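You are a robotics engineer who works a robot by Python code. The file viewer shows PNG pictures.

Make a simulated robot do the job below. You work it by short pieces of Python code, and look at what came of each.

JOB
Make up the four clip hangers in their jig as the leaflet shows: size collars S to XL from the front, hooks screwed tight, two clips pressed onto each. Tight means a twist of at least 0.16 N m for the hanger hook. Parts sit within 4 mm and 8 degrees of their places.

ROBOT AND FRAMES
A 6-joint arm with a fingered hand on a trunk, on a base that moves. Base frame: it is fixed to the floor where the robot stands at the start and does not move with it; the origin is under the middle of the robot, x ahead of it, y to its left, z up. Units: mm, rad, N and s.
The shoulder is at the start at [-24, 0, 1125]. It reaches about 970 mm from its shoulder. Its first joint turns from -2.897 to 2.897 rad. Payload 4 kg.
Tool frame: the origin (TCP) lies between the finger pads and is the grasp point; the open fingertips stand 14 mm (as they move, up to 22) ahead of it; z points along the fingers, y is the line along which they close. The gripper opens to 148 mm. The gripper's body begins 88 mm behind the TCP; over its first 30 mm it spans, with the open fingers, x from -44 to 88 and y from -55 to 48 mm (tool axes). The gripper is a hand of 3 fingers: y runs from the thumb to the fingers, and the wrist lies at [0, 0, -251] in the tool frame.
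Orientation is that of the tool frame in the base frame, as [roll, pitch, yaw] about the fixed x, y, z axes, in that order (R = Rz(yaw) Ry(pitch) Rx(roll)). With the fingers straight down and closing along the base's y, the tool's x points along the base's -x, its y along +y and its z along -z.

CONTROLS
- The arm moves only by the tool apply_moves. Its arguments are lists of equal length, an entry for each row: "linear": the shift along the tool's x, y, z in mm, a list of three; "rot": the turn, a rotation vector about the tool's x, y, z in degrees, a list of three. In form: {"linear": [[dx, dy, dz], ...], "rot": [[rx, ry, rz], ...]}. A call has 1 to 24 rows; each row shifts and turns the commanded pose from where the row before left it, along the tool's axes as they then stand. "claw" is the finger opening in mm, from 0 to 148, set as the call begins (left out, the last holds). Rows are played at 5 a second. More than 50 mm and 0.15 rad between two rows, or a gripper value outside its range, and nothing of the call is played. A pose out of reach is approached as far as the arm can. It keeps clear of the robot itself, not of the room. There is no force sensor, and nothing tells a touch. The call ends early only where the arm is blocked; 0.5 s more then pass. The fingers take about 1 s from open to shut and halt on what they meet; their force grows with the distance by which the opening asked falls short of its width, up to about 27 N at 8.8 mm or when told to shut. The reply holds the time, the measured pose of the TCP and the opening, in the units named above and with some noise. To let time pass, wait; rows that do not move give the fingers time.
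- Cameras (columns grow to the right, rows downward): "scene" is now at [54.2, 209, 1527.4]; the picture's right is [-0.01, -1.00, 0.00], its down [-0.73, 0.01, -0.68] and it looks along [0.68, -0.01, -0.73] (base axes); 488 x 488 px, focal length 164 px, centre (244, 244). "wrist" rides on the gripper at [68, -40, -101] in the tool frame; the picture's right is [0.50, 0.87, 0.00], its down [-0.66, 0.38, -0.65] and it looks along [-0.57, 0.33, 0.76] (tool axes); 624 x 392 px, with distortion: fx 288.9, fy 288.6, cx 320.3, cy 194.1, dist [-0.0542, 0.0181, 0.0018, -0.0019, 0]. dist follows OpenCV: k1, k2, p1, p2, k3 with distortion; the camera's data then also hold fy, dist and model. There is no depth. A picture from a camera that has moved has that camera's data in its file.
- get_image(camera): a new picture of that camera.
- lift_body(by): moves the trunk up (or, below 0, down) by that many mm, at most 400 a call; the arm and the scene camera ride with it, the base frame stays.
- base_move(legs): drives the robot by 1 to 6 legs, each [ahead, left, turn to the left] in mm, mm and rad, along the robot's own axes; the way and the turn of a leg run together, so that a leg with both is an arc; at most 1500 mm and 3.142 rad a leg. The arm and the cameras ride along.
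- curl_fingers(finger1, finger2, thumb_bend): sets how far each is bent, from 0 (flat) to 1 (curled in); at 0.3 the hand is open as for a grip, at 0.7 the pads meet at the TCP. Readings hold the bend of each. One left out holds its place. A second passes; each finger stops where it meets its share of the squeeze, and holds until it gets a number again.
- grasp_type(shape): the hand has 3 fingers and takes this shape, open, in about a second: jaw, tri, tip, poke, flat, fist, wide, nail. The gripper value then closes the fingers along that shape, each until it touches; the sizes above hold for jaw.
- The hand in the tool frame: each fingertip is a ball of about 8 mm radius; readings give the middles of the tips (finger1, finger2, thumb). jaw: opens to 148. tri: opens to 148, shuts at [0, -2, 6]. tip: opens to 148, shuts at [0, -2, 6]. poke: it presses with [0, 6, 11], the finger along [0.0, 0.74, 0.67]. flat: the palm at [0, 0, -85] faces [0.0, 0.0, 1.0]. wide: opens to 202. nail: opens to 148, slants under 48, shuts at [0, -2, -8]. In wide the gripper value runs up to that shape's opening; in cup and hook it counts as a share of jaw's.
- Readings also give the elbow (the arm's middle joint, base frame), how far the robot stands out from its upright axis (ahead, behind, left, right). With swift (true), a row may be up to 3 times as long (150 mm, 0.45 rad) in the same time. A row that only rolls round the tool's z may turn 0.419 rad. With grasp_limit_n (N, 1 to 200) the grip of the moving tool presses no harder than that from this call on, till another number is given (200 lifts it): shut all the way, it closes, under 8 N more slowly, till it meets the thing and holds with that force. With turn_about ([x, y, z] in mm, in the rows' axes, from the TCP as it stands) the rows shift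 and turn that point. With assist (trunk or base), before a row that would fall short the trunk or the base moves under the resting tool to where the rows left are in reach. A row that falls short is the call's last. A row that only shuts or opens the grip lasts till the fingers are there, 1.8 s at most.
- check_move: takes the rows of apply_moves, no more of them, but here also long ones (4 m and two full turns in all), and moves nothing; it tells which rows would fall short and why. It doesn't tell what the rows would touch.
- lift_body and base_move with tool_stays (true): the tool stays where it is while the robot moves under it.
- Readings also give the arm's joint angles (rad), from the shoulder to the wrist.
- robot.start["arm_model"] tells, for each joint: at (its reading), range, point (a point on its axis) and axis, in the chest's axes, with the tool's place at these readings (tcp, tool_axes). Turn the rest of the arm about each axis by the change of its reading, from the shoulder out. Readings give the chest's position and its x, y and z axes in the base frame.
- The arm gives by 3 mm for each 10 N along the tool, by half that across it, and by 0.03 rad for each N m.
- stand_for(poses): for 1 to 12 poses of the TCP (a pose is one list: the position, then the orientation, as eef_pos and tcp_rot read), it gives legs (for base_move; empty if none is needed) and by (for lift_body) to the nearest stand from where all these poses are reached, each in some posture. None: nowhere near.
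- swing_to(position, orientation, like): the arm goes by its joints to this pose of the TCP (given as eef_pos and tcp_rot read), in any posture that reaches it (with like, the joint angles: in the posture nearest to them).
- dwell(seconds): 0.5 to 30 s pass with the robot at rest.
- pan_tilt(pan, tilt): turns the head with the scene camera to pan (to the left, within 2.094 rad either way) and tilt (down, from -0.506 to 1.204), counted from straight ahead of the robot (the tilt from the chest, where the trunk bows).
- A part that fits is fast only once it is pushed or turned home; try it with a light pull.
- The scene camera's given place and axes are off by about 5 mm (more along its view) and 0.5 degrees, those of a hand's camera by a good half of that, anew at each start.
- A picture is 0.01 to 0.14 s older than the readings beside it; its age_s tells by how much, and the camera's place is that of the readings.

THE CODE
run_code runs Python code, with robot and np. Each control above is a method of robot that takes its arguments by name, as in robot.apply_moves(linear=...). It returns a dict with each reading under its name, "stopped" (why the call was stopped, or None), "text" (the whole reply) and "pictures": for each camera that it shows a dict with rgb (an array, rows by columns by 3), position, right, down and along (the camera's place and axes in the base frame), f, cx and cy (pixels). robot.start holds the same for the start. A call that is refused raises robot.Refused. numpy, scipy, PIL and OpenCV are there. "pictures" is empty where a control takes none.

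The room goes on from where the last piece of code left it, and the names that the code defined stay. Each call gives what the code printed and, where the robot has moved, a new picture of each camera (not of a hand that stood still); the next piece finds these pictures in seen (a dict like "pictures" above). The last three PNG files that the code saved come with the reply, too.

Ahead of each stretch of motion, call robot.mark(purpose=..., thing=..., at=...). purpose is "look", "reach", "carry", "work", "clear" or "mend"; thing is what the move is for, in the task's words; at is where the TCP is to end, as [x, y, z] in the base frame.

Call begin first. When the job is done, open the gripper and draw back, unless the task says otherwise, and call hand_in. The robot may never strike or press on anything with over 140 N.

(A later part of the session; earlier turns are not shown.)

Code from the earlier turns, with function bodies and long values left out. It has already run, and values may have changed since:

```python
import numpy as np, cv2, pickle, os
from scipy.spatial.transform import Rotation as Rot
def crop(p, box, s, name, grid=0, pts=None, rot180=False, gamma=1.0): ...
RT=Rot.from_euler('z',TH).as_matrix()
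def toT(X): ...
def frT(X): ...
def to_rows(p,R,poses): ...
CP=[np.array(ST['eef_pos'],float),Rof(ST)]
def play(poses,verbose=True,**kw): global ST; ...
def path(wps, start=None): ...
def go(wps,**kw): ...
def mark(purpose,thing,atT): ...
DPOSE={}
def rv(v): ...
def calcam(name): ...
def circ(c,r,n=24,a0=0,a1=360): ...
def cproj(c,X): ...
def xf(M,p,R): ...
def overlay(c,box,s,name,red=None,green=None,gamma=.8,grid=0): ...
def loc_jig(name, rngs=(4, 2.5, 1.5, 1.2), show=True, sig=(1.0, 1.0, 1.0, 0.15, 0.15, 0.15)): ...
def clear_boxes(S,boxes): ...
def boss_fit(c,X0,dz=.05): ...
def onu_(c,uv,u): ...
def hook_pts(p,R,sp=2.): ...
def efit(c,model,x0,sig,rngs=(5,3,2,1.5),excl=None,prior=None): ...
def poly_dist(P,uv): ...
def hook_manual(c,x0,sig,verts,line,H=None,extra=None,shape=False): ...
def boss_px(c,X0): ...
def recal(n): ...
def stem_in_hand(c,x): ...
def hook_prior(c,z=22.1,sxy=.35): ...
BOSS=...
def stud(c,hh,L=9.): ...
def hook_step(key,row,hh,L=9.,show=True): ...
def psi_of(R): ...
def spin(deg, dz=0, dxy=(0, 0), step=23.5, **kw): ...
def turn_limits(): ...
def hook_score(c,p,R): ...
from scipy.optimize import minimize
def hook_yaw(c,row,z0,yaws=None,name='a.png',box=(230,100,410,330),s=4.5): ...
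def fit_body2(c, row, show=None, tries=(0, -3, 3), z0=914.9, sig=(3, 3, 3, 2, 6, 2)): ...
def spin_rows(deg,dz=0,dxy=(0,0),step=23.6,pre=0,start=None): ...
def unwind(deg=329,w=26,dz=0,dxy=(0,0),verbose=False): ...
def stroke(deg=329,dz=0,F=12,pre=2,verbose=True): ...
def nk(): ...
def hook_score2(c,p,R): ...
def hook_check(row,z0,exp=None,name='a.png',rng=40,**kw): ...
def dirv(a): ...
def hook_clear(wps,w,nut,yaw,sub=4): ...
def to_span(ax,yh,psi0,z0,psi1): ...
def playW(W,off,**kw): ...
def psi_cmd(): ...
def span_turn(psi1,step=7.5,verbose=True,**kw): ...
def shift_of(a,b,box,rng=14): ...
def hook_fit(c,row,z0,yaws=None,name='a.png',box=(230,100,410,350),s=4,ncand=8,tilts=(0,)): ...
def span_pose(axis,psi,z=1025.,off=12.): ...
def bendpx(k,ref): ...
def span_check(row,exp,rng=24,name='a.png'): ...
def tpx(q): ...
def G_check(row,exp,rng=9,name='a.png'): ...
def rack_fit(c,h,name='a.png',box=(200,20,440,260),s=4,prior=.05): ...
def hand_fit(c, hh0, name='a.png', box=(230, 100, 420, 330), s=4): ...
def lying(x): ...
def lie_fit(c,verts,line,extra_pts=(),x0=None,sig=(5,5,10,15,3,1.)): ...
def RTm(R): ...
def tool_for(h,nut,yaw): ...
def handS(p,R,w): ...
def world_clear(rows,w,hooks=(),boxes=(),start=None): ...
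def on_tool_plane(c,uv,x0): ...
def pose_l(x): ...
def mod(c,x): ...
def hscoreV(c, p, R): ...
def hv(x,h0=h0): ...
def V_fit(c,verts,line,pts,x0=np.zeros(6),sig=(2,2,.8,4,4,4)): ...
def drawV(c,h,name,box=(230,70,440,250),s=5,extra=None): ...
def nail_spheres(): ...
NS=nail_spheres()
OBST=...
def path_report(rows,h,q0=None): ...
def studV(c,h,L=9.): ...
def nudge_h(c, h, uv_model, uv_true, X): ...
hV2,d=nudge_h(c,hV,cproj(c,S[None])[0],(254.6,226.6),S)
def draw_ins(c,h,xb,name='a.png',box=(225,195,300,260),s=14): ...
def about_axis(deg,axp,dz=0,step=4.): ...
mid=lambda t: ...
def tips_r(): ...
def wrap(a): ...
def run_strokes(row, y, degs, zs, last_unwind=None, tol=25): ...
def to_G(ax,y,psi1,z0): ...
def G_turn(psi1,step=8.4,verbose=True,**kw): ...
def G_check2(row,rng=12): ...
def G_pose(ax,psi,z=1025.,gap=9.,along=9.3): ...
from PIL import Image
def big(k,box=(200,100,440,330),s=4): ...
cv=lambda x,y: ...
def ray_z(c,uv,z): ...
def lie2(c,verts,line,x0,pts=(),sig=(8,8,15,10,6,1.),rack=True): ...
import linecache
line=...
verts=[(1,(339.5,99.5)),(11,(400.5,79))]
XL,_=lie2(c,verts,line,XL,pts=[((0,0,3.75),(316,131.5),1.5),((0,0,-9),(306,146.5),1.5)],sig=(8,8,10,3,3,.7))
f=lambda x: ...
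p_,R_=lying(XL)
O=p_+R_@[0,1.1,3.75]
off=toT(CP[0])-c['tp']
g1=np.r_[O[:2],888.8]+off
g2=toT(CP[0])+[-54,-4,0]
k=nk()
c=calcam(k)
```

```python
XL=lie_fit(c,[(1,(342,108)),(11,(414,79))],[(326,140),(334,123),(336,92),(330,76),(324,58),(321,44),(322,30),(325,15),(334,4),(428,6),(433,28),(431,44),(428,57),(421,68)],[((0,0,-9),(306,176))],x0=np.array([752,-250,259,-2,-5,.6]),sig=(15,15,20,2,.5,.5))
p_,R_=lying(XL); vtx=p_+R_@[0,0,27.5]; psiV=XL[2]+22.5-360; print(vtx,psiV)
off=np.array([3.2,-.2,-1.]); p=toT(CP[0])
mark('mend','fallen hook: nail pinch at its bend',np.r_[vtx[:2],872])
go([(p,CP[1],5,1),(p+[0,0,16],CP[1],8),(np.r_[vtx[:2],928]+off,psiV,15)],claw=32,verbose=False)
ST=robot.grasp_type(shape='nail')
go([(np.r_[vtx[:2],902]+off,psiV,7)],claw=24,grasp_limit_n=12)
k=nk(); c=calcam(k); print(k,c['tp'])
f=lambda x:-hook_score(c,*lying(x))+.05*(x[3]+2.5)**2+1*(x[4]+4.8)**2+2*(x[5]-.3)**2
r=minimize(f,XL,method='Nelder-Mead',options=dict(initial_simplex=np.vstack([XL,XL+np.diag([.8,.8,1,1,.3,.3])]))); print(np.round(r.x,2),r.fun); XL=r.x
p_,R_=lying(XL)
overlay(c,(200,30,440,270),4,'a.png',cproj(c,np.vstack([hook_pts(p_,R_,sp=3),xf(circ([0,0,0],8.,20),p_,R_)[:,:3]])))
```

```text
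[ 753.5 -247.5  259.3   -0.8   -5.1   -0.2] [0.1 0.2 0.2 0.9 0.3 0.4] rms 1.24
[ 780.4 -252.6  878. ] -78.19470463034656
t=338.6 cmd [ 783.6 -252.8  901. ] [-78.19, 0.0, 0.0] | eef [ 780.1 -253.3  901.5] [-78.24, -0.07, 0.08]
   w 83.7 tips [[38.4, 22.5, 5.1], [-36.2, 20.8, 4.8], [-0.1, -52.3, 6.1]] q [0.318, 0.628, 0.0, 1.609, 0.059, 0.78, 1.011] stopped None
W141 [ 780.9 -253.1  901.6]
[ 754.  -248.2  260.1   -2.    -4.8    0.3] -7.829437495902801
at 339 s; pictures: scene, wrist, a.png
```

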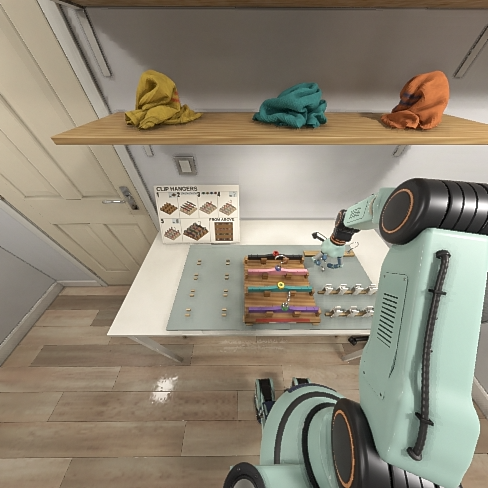

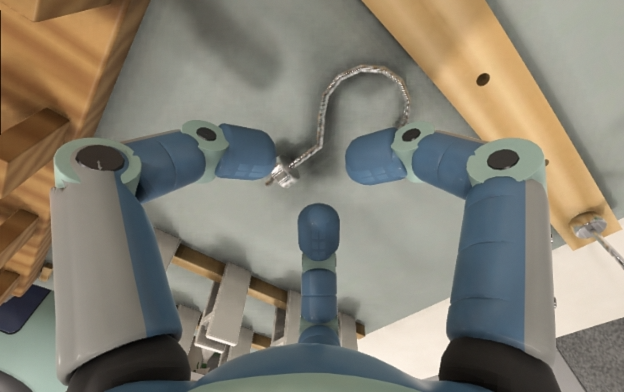

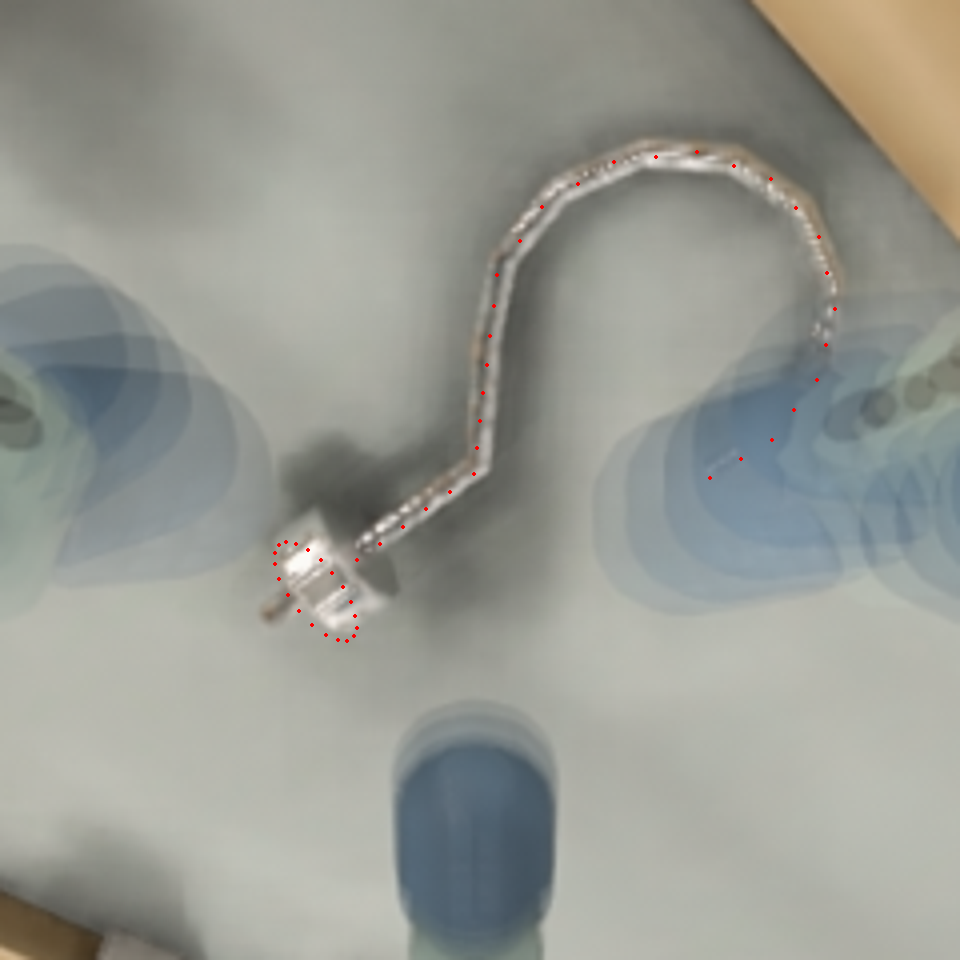

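```python
vtx=p_+R_@[0,0,27.5]; psiV=XL[2]+22.5-360; O=vtx+1.0*dirv(psiV)
off=toT(CP[0])-c['tp']; off[2]=-1.5; print(off,O)
go([(np.r_[O[:2],882]+off,psiV,7),(np.r_[O[:2],870.5]+off,psiV,3)],claw=24)
k=nk(); c=calcam(k); print(k,c['tp'])
r=minimize(f,XL,method='Nelder-Mead',options=dict(initial_simplex=np.vstack([XL,XL+np.diag([.8,.8,1,1,.3,.3])]))); print(np.round(r.x,2),r.fun)
p_,R_=lying(r.x); print('vertex in tool',c['tR'].T@(p_+R_@[0,0,27.5]-c['tp']))
Image.fromarray(np.hstack([big('W107',(220,70,440,270),4),big(k,(220,70,440,270),4)])).save('a.png')
```

```text
[ 2.7  0.4 -1.5] [ 781.2 -253.9  878.6]
t=341.2 cmd [ 784.  -253.5  869. ] [-77.45, 0.0, 0.0] | eef [ 780.6 -255.2  871.8] [-77.84, -0.01, 0.03]
   w 23.9 tips [[17.3, 10.3, -8.1], [-15.8, 10.4, -8.1], [0.4, -20.3, -7.7]] q [0.316, 0.684, 0.0, 1.611, 0.061, 0.723, 0.998] stopped None
W142 [ 780.3 -255.   870.9]
[ 753.  -247.5  260.4   -1.9   -4.7    0.3] -5.872176665941383
vertex in tool [ 0.3 -2.9 -7.8]
at 341 s; pictures: scene, wrist, a.png
```

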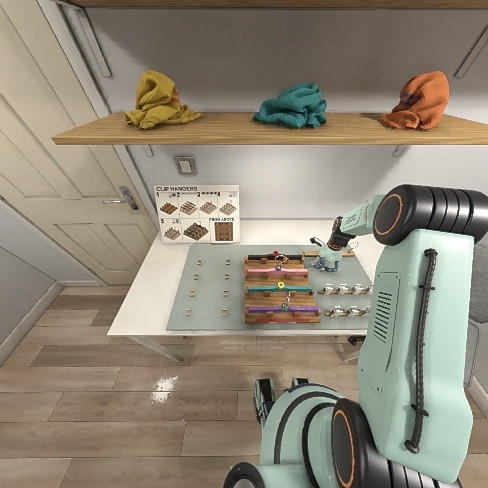

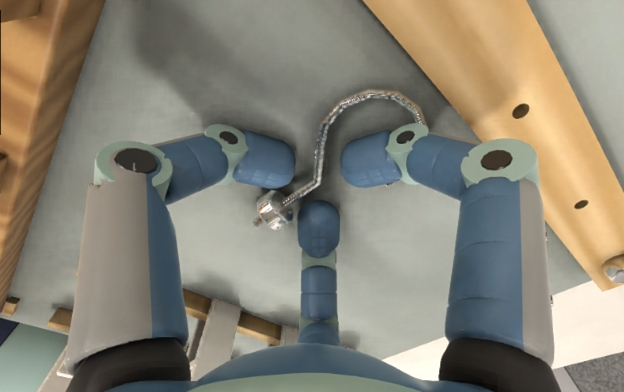

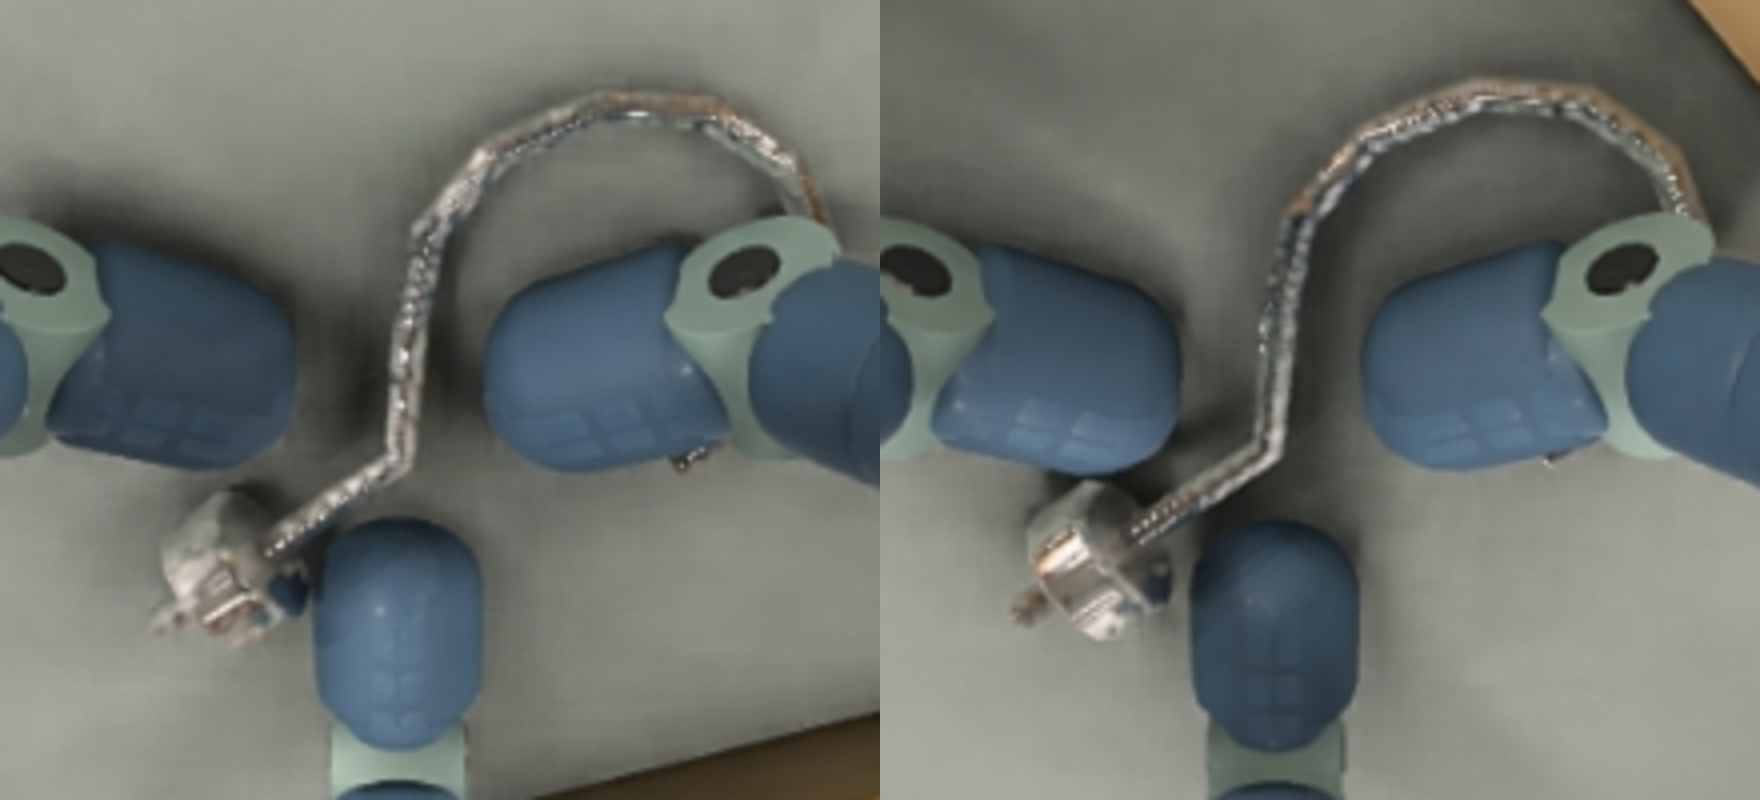

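```python
p=toT(CP[0])+[0,0.8,-1.8]
go([(p,CP[1],3,7)],claw=0,grasp_limit_n=5)
k=nk(); c=calcam(k); print(k,c['tp'],tips_r())
A=big(k,(220,70,440,270),4)
ok=ST['grip_width']<8 and tips_r().min()>6.5 and tips_r().max()<12
if ok:
    go([(p+[0,0,8],CP[1],4),(p+[0,0,24],CP[1],8)])
    k=nk(); c=calcam(k); print(k,c['tp'],tips_r())
Image.fromarray(np.vstack([np.hstack([big('W108',(220,70,440,270),4),A]),np.hstack([big('W109',(220,70,440,270),4),big(k,(220,70,440,270),4)])])).save('a.png')
```

```text
t=342.8 cmd [ 784.  -252.7  867.2] [-77.45, 0.0, 0.0] | eef [ 780.4 -253.2  870. ] [-77.84, -0.01, 0.03]
   w 5.5 tips [[7.5, 5.2, -9.0], [-6.4, 5.1, -8.6], [0.7, -8.5, -9.2]] q [0.314, 0.684, 0.0, 1.611, 0.063, 0.721, 1.0] stopped None
W143 [ 780.  -252.9  870.5] [9.1 8.2 8.5]
t=344.1 cmd [ 784.  -252.7  891.2] [-77.45, 0.0, 0.0] | eef [ 779.7 -253.6  890.9] [-77.84, -0.12, 0.01]
   w 3.7 tips [[7.4, 4.3, -8.6], [-8.0, 4.6, -9.1], [-0.4, -9.9, -8.4]] q [0.318, 0.646, 0.0, 1.614, 0.059, 0.757, 1.0] stopped None
W144 [ 779.9 -254.1  890.6] [8.6 9.2 9.9]
at 344 s; pictures: scene, wrist, a.png
```

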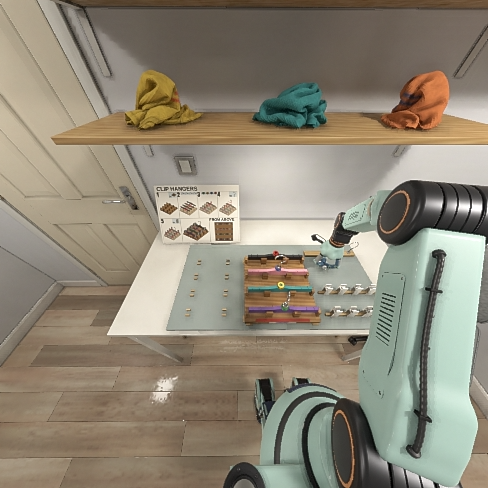

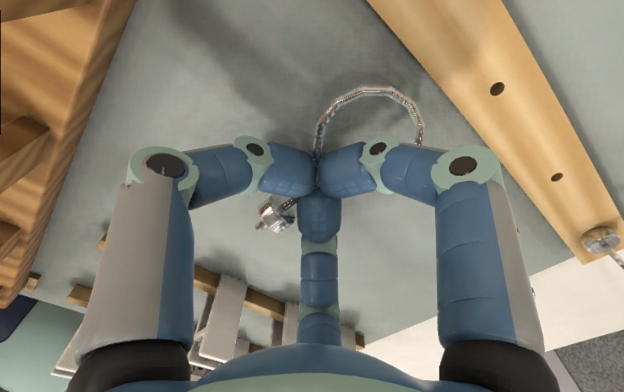

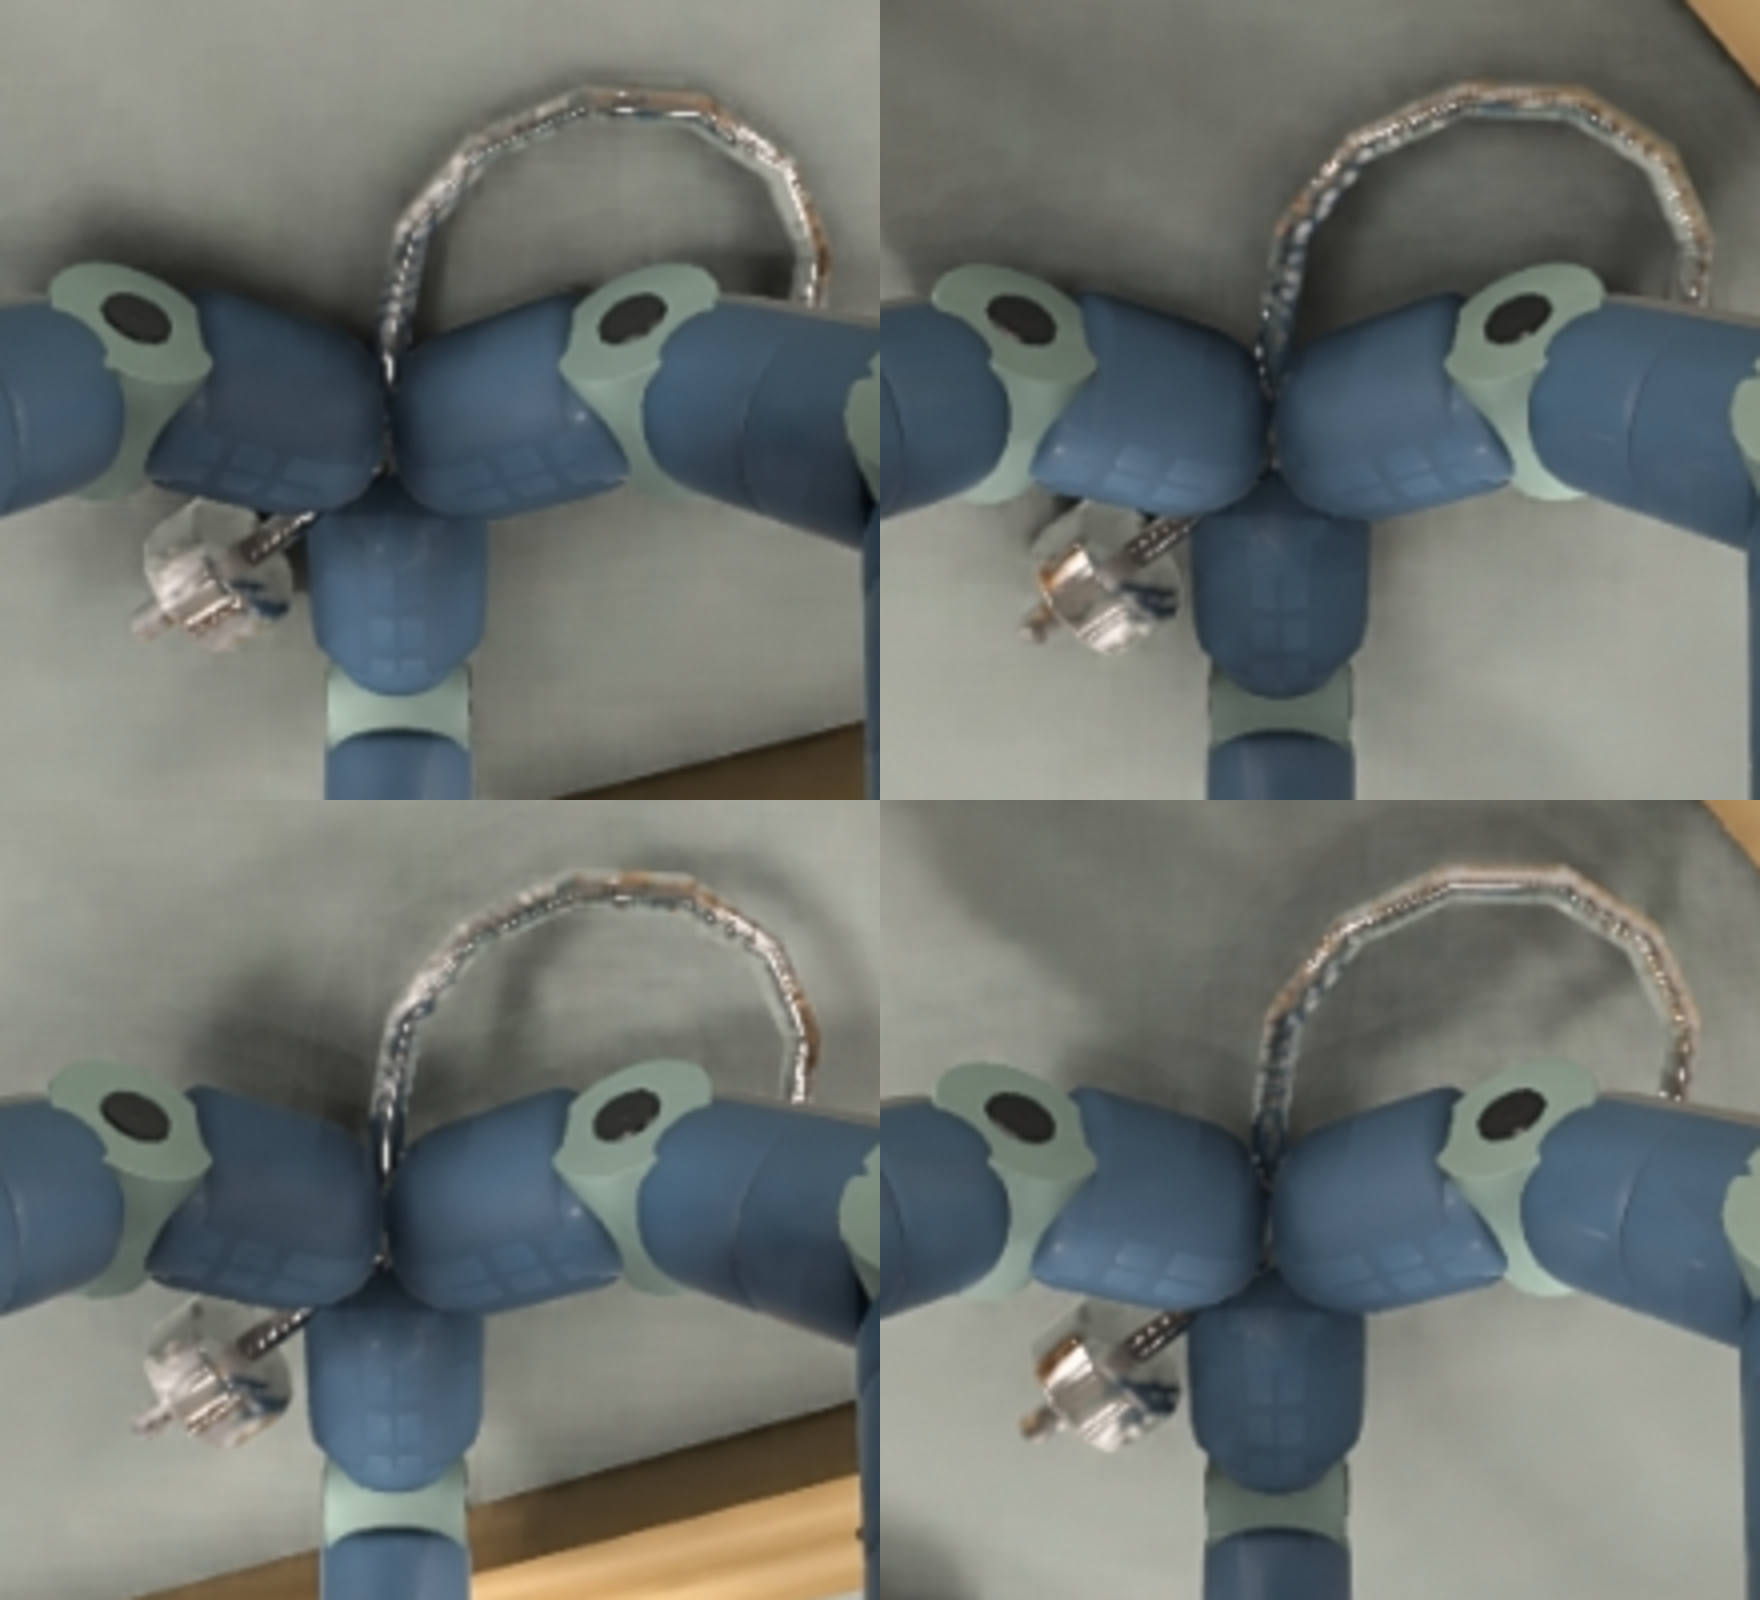

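```python
OBST[3]=([851,-432,872],[856,-385,966]); OBST.append(([710,-44,963],[719,3,1044]))
YAWI=-70
pF,RF=tool_for(hV2,[*BOSS[3][:2],969],YAWI); RF=rv([-1.5,0,0])@RF; pF=np.r_[BOSS[3][:2],969]-RF@hV2[0]
Rc_=RT.T@CP[1]; dR=Rot.from_matrix(Rc_.T@RF).as_rotvec(); print(np.degrees(np.linalg.norm(dR)),np.round(pF,1),np.round(RF.T,2))
mid=lambda t:RT@Rc_@Rot.from_rotvec(dR*t).as_matrix()
rows=path([([775,-250,950],mid(.15),25),([790,-170,1012],mid(.6),30),(pF+[6,-22,24]+[2.5,0,-1],mid(.95),30),(pF+[0,0,22]+[2.5,0,-1],mid(1.),12)])
print(len(rows)); path_report(rows,hV2)
L,A=to_rows(CP[0],CP[1],rows[:24]); print(robot.check_move(linear=L,rot=A)['text'][:600])
```

```text
140.42801215958355 [794.6 -13.1 997.9] [[-0.3 -0.2  0.9]
 [ 0.9  0.3  0.3]
 [-0.4  0.9  0.1]]
20
[781.0, -252.0, 911.0] hand 41 hook 30 forearm 182 q [0.36, 0.6, 0.0, 1.63, 0.2, 0.77, 0.78] 0.0
[778.0, -251.0, 930.0] hand 60 hook 52 forearm 193 q [0.4, 0.57, 0.0, 1.66, 0.34, 0.79, 0.56] 0.0
[775.0, -250.0, 950.0] hand 74 hook 74 forearm 203 q [0.45, 0.54, 0.0, 1.67, 0.46, 0.85, 0.36] 0.0
[777.0, -240.0, 958.0] hand 74 hook 72 forearm 202 q [0.48, 0.54, 0.0, 1.67, 0.59, 0.9, 0.16] 0.0
[779.0, -230.0, 966.0] hand 73 hook 72 forearm 198 q [0.5, 0.55, 0.0, 1.66, 0.69, 0.98, -0.01] 0.0
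[781.0, -220.0, 973.0] hand 71 hook 74 forearm 192 q [0.53, 0.57, 0.0, 1.64, 0.78, 1.06, -0.16] 0.0
[783.0, -210.0, 981.0] hand 70 hook 75 forearm 183 q [0.54, 0.6, 0.0, 1.61, 0.84, 1.16, -0.29] 0.0
[784.0, -200.0, 989.0] hand 70 hook 71 forearm 172 q [0.55, 0.64, 0.0, 1.58, 0.9, 1.26, -0.4] 0.0
[786.0, -190.0, 996.0] hand 68 hook 68 forearm 158 q [0.56, 0.68, 0.0, 1.53, 0.94, 1.36, -0.5] 0.0
[788.0, -180.0, 1004.0] hand 67 hook 66 forearm 143 q [0.56, 0.73, 0.0, 1.48, 0.97, 1.46, -0.59] 0.0
[790.0, -170.0, 1012.0] hand 65 hook 64 forearm 126 q [0.55, 0.78, 0.0, 1.42, 1.0, 1.57, -0.67] 0.0
[792.0, -151.0, 1013.0] hand 52 hook 54 forearm 104 q [0.52, 0.82, 0.0, 1.39, 1.03, 1.64, -0.74] 0.0
[794.0, -131.0, 1015.0] hand 44 hook 49 forearm 83 q [0.49, 0.86, 0.0, 1.35, 1.06, 1.71, -0.81] 0.0
[796.0, -112.0, 1016.0] hand 39 hook 46 forearm 64 q [0.46, 0.91, 0.0, 1.3, 1.08, 1.78, -0.87] 0.0
[797.0, -93.0, 1017.0] hand 40 hook 45 forearm 49 q [0.42, 0.96, 0.0, 1.24, 1.11, 1.85, -0.93] 0.0
[799.0, -74.0, 1018.0] hand 42 hook 44 forearm 44 q [0.38, 1.01, 0.0, 1.18, 1.13, 1.92, -0.98] 0.0
[801.0, -54.0, 1020.0] hand 40 hook 36 forearm 51 q [0.33, 1.07, 0.0, 1.1, 1.16, 1.99, -1.02] 0.0
[803.0, -35.0, 1021.0] hand 33 hook 24 forearm 69 q [0.29, 1.12, 0.0, 1.01, 1.19, 2.07, -1.06] 0.0
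[800.0, -24.0, 1020.0] hand 30 hook 19 forearm 67 q [0.26, 1.15, 0.0, 0.98, 1.19, 2.09, -1.09] 0.0
[797.0, -13.0, 1019.0] hand 29 hook 18 forearm 62 q [0.24, 1.17, 0.0, 0.96, 1.2, 2.12, -1.12] 0.0
would fall short: row 18, 19, 20 (row 18: joint 5 at its end (1 is at the shoulder); short by 8.0 mm and 0.07 rad; no clear posture reaches the last pose from here; it does with the base 100.0 mm ahead and 0.0 to the left; it does with the tool turned by [0.052, 0.07, -0.244] rad about the base axes; with assist the robot looks for a place from which the rows are in reach)
fingertips at the last pose, as now bent (base frame): [[770.0, 212.0, 1028.0], [774.0, 217.0, 1013.0], [761.0, 207.0, 1016.0]]
at 344 s; pictures: scene, wrist
```

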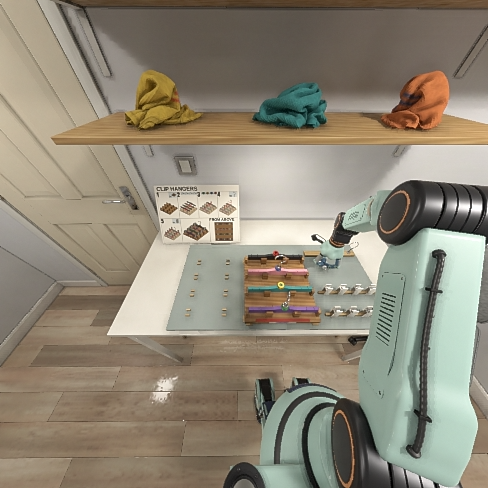

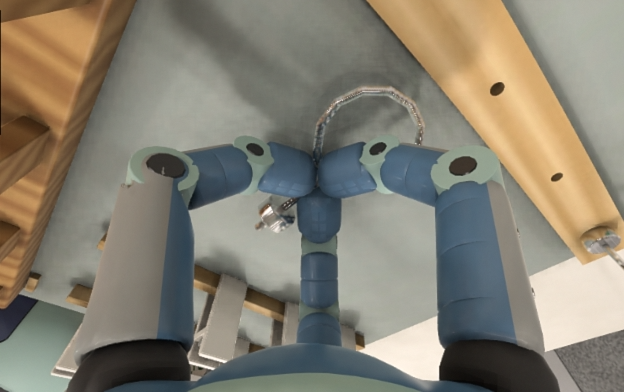

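```python
YAWI=-70
pF,RF=tool_for(hV2,[*BOSS[1][:2],969],YAWI); RF=rv([-1.5,0,0])@RF; pF=np.r_[BOSS[1][:2],969]-RF@hV2[0]
dR=Rot.from_matrix(Rc_.T@RF).as_rotvec(); print(np.degrees(np.linalg.norm(dR)),np.round(pF,1),np.round(RF.T,2))
mid=lambda t:RT@Rc_@Rot.from_rotvec(dR*t).as_matrix()
rows=path([([765,-250,950],mid(.15),25),([690,-170,1012],mid(.6),30),(pF+[6,-22,24]+[2.5,0,-1],mid(.95),30),(pF+[0,0,22]+[2.5,0,-1],mid(1.),12)])
print(len(rows)); path_report(rows+[(frT(pF+[0,0,-3]),RT@RF)],hV2)
L,A=to_rows(CP[0],CP[1],rows+[(frT(pF+[2.5,0,-5]),RT@RF)]); print(robot.check_move(linear=L,rot=A)['text'][:600])
S=np.c_[NS[:,:3]@RF.T+pF+[0,0,-2],NS[:,3]]; print([round(clear_boxes(S,[b])) for b in OBST])
```

```text
140.42801215958355 [634.6 -11.4 997.9] [[-0.3 -0.2  0.9]
 [ 0.9  0.3  0.3]
 [-0.4  0.9  0.1]]
20
[778.0, -252.0, 911.0] hand 43 hook 31 forearm 183 q [0.36, 0.6, 0.0, 1.65, 0.2, 0.76, 0.77] 0.0
[771.0, -251.0, 930.0] hand 63 hook 54 forearm 195 q [0.41, 0.55, 0.0, 1.68, 0.34, 0.78, 0.55] 0.0
[765.0, -250.0, 950.0] hand 73 hook 75 forearm 208 q [0.46, 0.52, 0.0, 1.7, 0.47, 0.84, 0.34] 0.0
[756.0, -240.0, 958.0] hand 70 hook 68 forearm 207 q [0.5, 0.5, 0.0, 1.74, 0.6, 0.88, 0.12] 0.0
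[746.0, -230.0, 966.0] hand 69 hook 63 forearm 201 q [0.54, 0.5, 0.0, 1.77, 0.71, 0.95, -0.08] 0.0
[737.0, -220.0, 973.0] hand 65 hook 59 forearm 194 q [0.57, 0.5, 0.0, 1.79, 0.8, 1.03, -0.25] 0.0
[728.0, -210.0, 981.0] hand 63 hook 56 forearm 185 q [0.6, 0.51, 0.0, 1.8, 0.85, 1.13, -0.4] 0.0
[718.0, -200.0, 989.0] hand 62 hook 55 forearm 175 q [0.62, 0.53, 0.0, 1.81, 0.89, 1.22, -0.54] 0.0
[709.0, -190.0, 996.0] hand 61 hook 55 forearm 164 q [0.64, 0.56, 0.0, 1.8, 0.92, 1.32, -0.66] 0.0
[699.0, -180.0, 1004.0] hand 60 hook 58 forearm 152 q [0.65, 0.58, 0.0, 1.79, 0.93, 1.42, -0.77] 0.0
[690.0, -170.0, 1012.0] hand 61 hook 63 forearm 139 q [0.65, 0.62, 0.0, 1.78, 0.94, 1.52, -0.87] 0.0
[683.0, -150.0, 1013.0] hand 54 hook 58 forearm 122 q [0.63, 0.64, 0.0, 1.79, 0.95, 1.58, -0.97] 0.0
[677.0, -131.0, 1015.0] hand 46 hook 50 forearm 105 q [0.6, 0.67, 0.0, 1.79, 0.96, 1.64, -1.06] 0.0
[670.0, -111.0, 1016.0] hand 36 hook 48 forearm 90 q [0.56, 0.7, 0.0, 1.79, 0.96, 1.7, -1.16] 0.0
[663.0, -92.0, 1017.0] hand 31 hook 46 forearm 76 q [0.52, 0.74, 0.0, 1.79, 0.96, 1.75, -1.25] 0.0
[656.0, -72.0, 1018.0] hand 32 hook 37 forearm 65 q [0.48, 0.77, 0.0, 1.78, 0.95, 1.8, -1.34] 0.0
[650.0, -53.0, 1020.0] hand 31 hook 36 forearm 57 q [0.43, 0.79, 0.0, 1.77, 0.95, 1.85, -1.43] 0.0
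[643.0, -33.0, 1021.0] hand 14 hook 23 forearm 52 q [0.37, 0.82, 0.0, 1.76, 0.94, 1.9, -1.52] 0.0
[640.0, -22.0, 1020.0] hand 7 hook 19 forearm 51 q [0.34, 0.84, 0.0, 1.75, 0.93, 1.92, -1.56] 0.0
[637.0, -11.0, 1019.0] hand 6 hook 18 forearm 50 q [0.31, 0.86, 0.0, 1.74, 0.93, 1.93, -1.61] 0.0
[635.0, -11.0, 995.0] hand 3 hook -2 forearm 34 q [0.31, 0.91, 0.0, 1.72, 0.92, 1.91, -1.64] 0.0
every row is in reach
fingertips at the last pose, as now bent (base frame): [[616.0, 168.0, 1002.0], [621.0, 173.0, 988.0], [607.0, 163.0, 990.0]]
[80, 48, 32, 126, 27, 46, 42, 40, 46, 22, 24, 9, 25, 4, 11, 3, 10, 54, 81, 82, 48, 9]
at 344 s; pictures: scene, wrist
```

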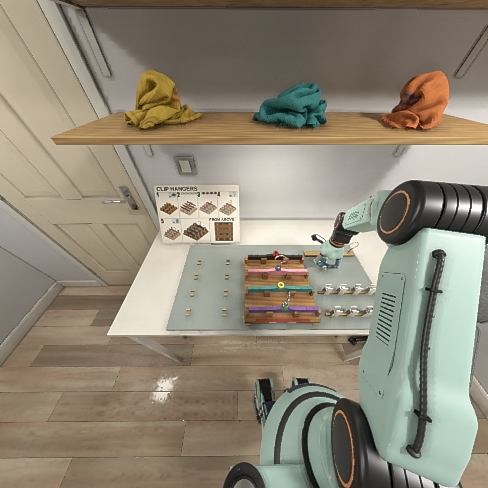

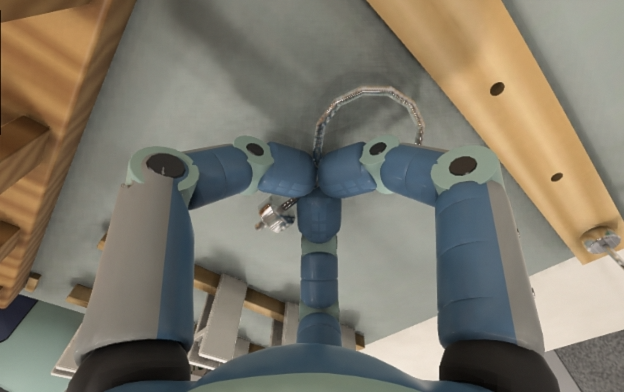

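```python
YAWI=-74
pF,RF=tool_for(hV2,[*BOSS[1][:2],969],YAWI); RF=rv([-1.5,0,0])@RF; pF=np.r_[BOSS[1][:2],969]-RF@hV2[0]
dR=Rot.from_matrix(Rc_.T@RF).as_rotvec()
mid=lambda t:RT@Rc_@Rot.from_rotvec(dR*t).as_matrix()
rows=path([([765,-250,950],mid(.15),25),([688,-170,1012],mid(.6),30),(pF+[3,-22,24]+[2.5,0,-1],mid(.95),30),(pF+[0,0,20]+[2.5,0,-1],mid(1.),12)])
S=np.c_[NS[:,:3]@RF.T+pF+[0,0,-2],NS[:,3]]; print(min(round(clear_boxes(S,[b])) for b in OBST),len(rows))
mark('carry','fallen hook to the M hanger',pF)
play(rows)
k=nk(); c=loc_jig(k); print(k,c['tp'],toT(CP[0]))
drawV(c,hV2,'b.png',(200,70,440,290),4.5,extra=np.vstack([circ(BOSS[1],5.1,24)[:,:3],circ(BOSS[1]-[0,0,1],12,30)[:,:3]]))
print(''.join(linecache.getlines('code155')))
```

```text
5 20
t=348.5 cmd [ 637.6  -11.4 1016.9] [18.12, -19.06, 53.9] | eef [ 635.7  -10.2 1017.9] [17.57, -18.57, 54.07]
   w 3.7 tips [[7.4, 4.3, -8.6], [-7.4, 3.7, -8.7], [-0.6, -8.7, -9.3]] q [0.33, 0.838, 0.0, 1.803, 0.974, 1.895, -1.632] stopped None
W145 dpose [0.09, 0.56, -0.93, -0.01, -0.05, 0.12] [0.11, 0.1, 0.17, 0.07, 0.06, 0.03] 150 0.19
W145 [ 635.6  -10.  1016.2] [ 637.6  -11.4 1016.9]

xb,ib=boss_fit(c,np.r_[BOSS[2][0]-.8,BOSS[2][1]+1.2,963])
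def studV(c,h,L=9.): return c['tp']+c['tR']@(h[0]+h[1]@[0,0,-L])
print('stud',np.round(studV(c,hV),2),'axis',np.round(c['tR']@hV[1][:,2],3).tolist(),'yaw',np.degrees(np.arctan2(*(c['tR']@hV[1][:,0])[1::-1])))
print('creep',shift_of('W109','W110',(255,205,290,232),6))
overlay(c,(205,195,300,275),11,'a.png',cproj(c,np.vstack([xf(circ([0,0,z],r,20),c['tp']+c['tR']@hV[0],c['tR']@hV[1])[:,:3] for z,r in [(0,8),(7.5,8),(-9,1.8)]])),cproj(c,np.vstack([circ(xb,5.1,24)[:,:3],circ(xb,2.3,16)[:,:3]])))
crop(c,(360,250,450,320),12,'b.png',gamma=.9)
at 348 s; pictures: scene, wrist, b.png
```

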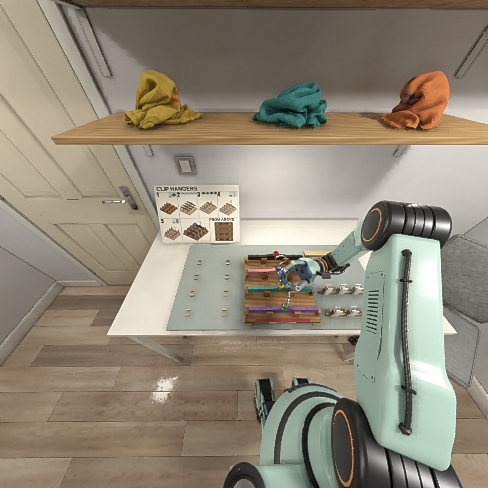

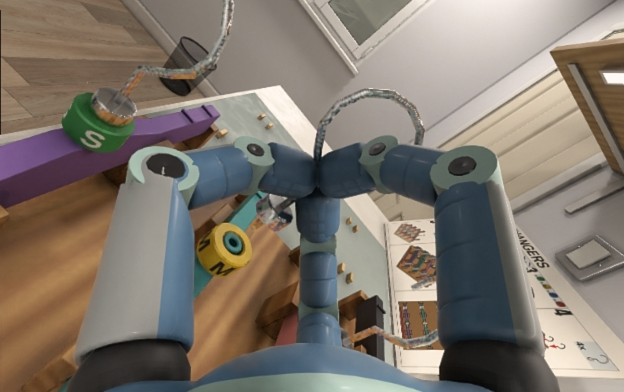

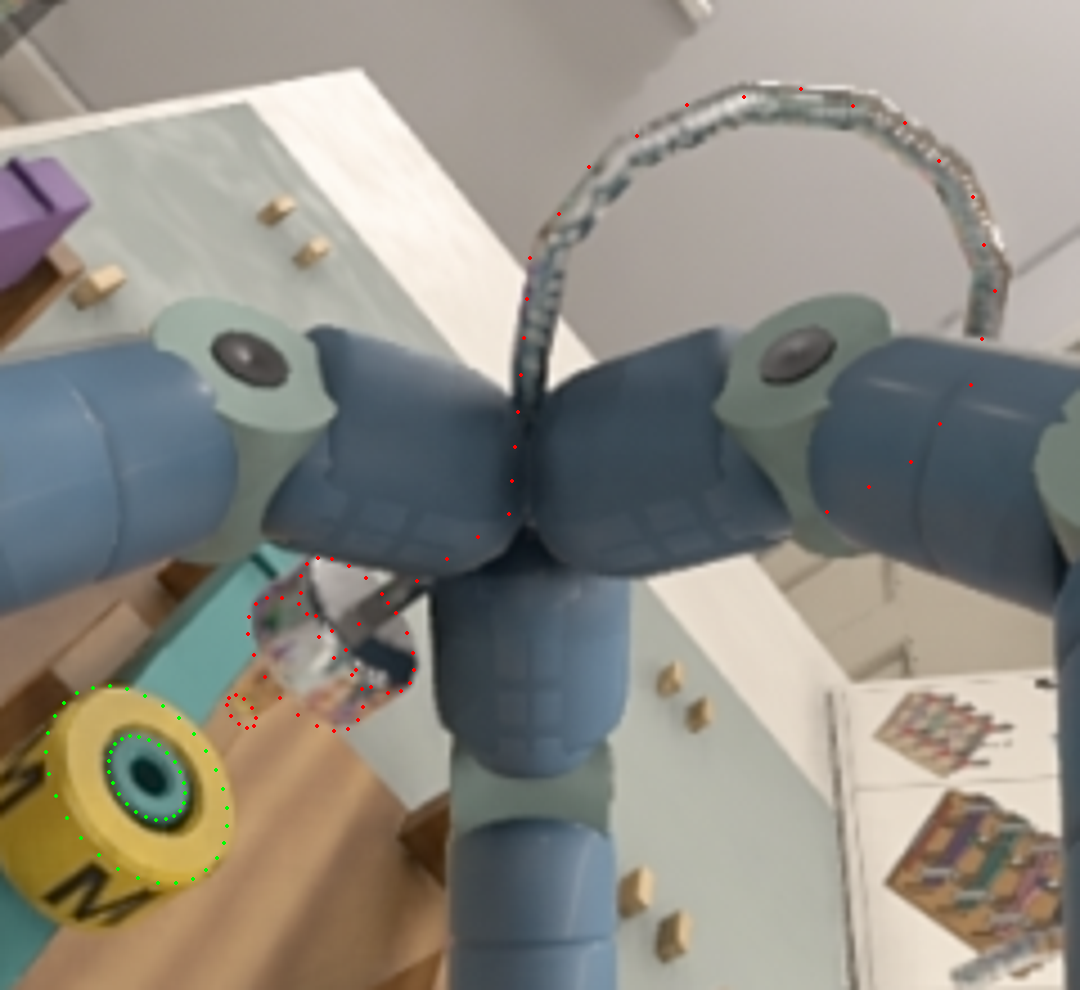

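```python
xb,ib=boss_fit(c,np.r_[BOSS[1][:2],963])
print('stud',np.round(studV(c,hV2),2),'axis',np.round(c['tR']@hV2[1][:,2],3).tolist(),'yaw',np.degrees(np.arctan2(*(c['tR']@hV2[1][:,0])[1::-1])))
print('vs earlier grip',shift_of('W109','W144',(250,205,290,234),6),shift_of('W109','W144',(315,84,425,140),6),'creep',shift_of('W144',k,(258,200,292,230),6))
draw_ins(c,hV2,xb,box=(215,190,300,265),s=12)
Image.fromarray(np.vstack([np.hstack([big(q,(240,190,300,240),9) for q in ('W109','W144')]),np.hstack([big(q,(240,190,300,240),9) for q in ('W110',k)])])).save('b.png')
```

```text
boss [635.49, -19.14, 963.0] [0.06, 0.09, 0.05] 0.3 47
stud [635.8 -18.5 978.2] axis [-0.001, 0.025, 1.0] yaw -74.30618597098784
vs earlier grip (array([ 2.7, -0.4]), 0.63) (array([2.9, 6. ]), 0.26) creep (array([-1.9, -0.5]), 0.49)
at 348 s; pictures: a.png, b.png
```

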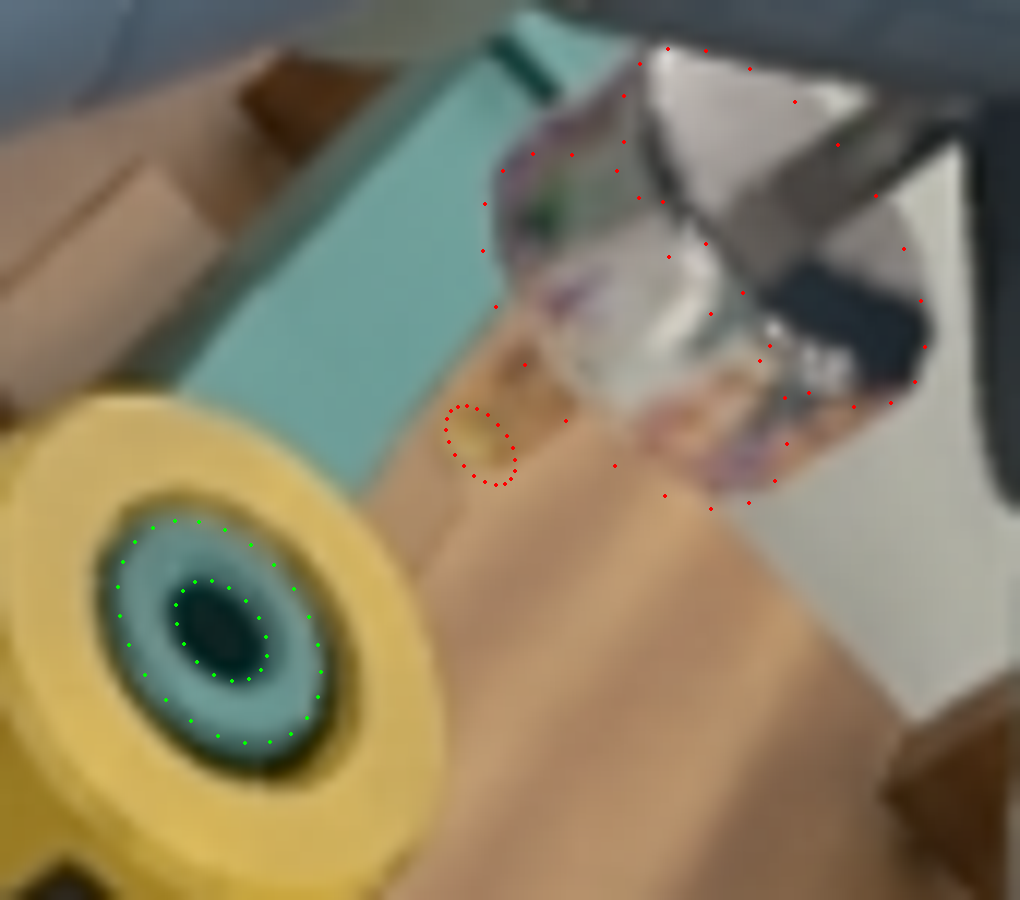

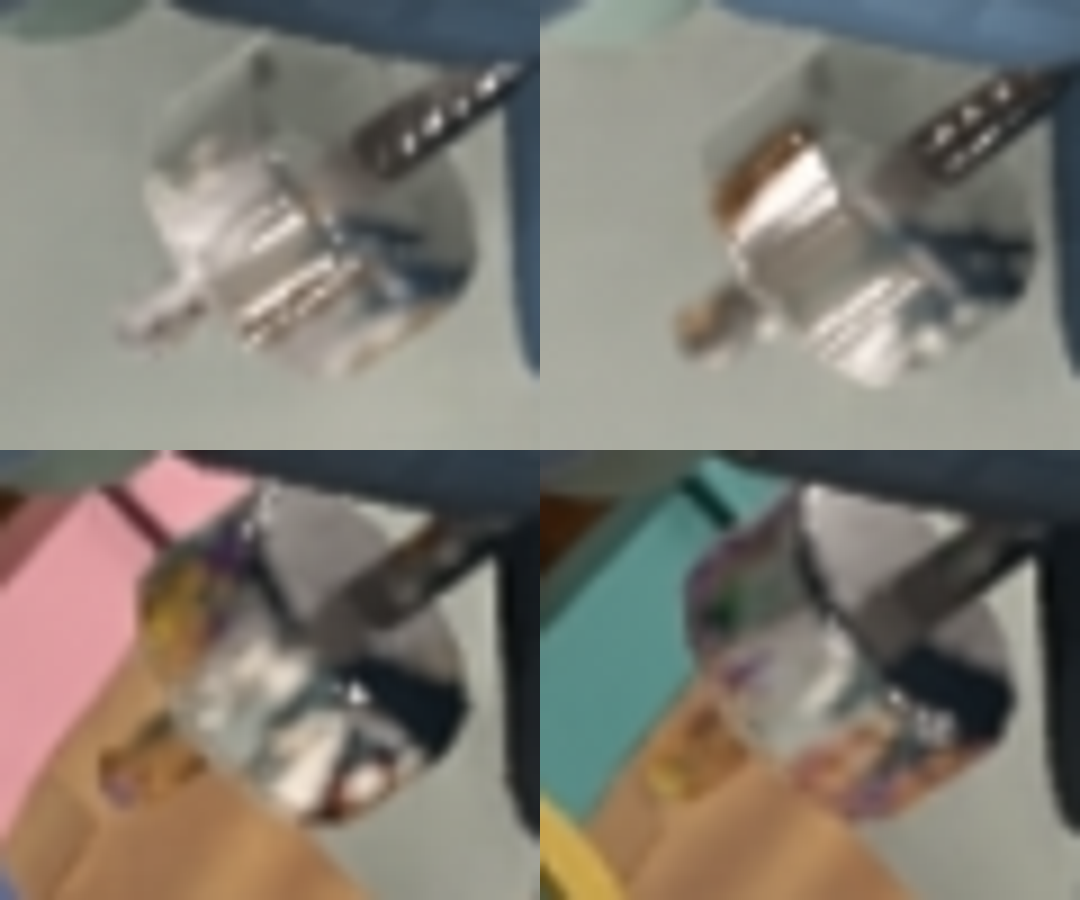

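```python
S=studV(c,hV2); hV3,d=nudge_h(c,hV2,cproj(c,S[None])[0],(255.3,226.2),S); print(cproj(c,S[None])[0],d)
S=studV(c,hV3); dd=xb-S; print(S,dd); kA=k
go([(toT(CP[0])+[dd[0],dd[1],dd[2]+2.2],CP[1],5)])
k=nk(); c=loc_jig(k); print(k,c['tp'],toT(CP[0]))
xb,ib=boss_fit(c,xb); print('stud',np.round(studV(c,hV3),2)); kB=k
draw_ins(c,hV3,xb)
Image.fromarray(np.hstack([big(q,(228,198,298,258),11) for q in ('W111',k)])).save('b.png')
```

```text
[254.6 226.6] [0.1 0.2 0.3]
[635.8 -18.3 978.5] [ -0.4  -0.9 -15.5]
t=349.4 cmd [ 637.2  -12.3 1003.6] [18.12, -19.06, 53.9] | eef [ 634.9  -13.3 1004.2] [17.8, -18.79, 53.99]
   w 3.7 tips [[7.4, 4.3, -8.6], [-7.4, 3.7, -8.7], [0.0, -9.3, -9.0]] q [0.333, 0.867, 0.0, 1.791, 0.967, 1.885, -1.648] stopped None
W146 dpose [-1.0, 0.29, -0.35, -0.03, 0.03, 0.15] [0.1, 0.16, 0.14, 0.08, 0.06, 0.02] 151 0.17
W146 [ 634.6  -12.4 1003.6] [ 637.2  -12.3 1003.6]
boss [635.74, -18.61, 963.0] [0.07, 0.11, 0.05] 0.18 31
stud [634.8 -20.7 966. ]
at 349 s; pictures: scene, wrist, a.png, b.png
```

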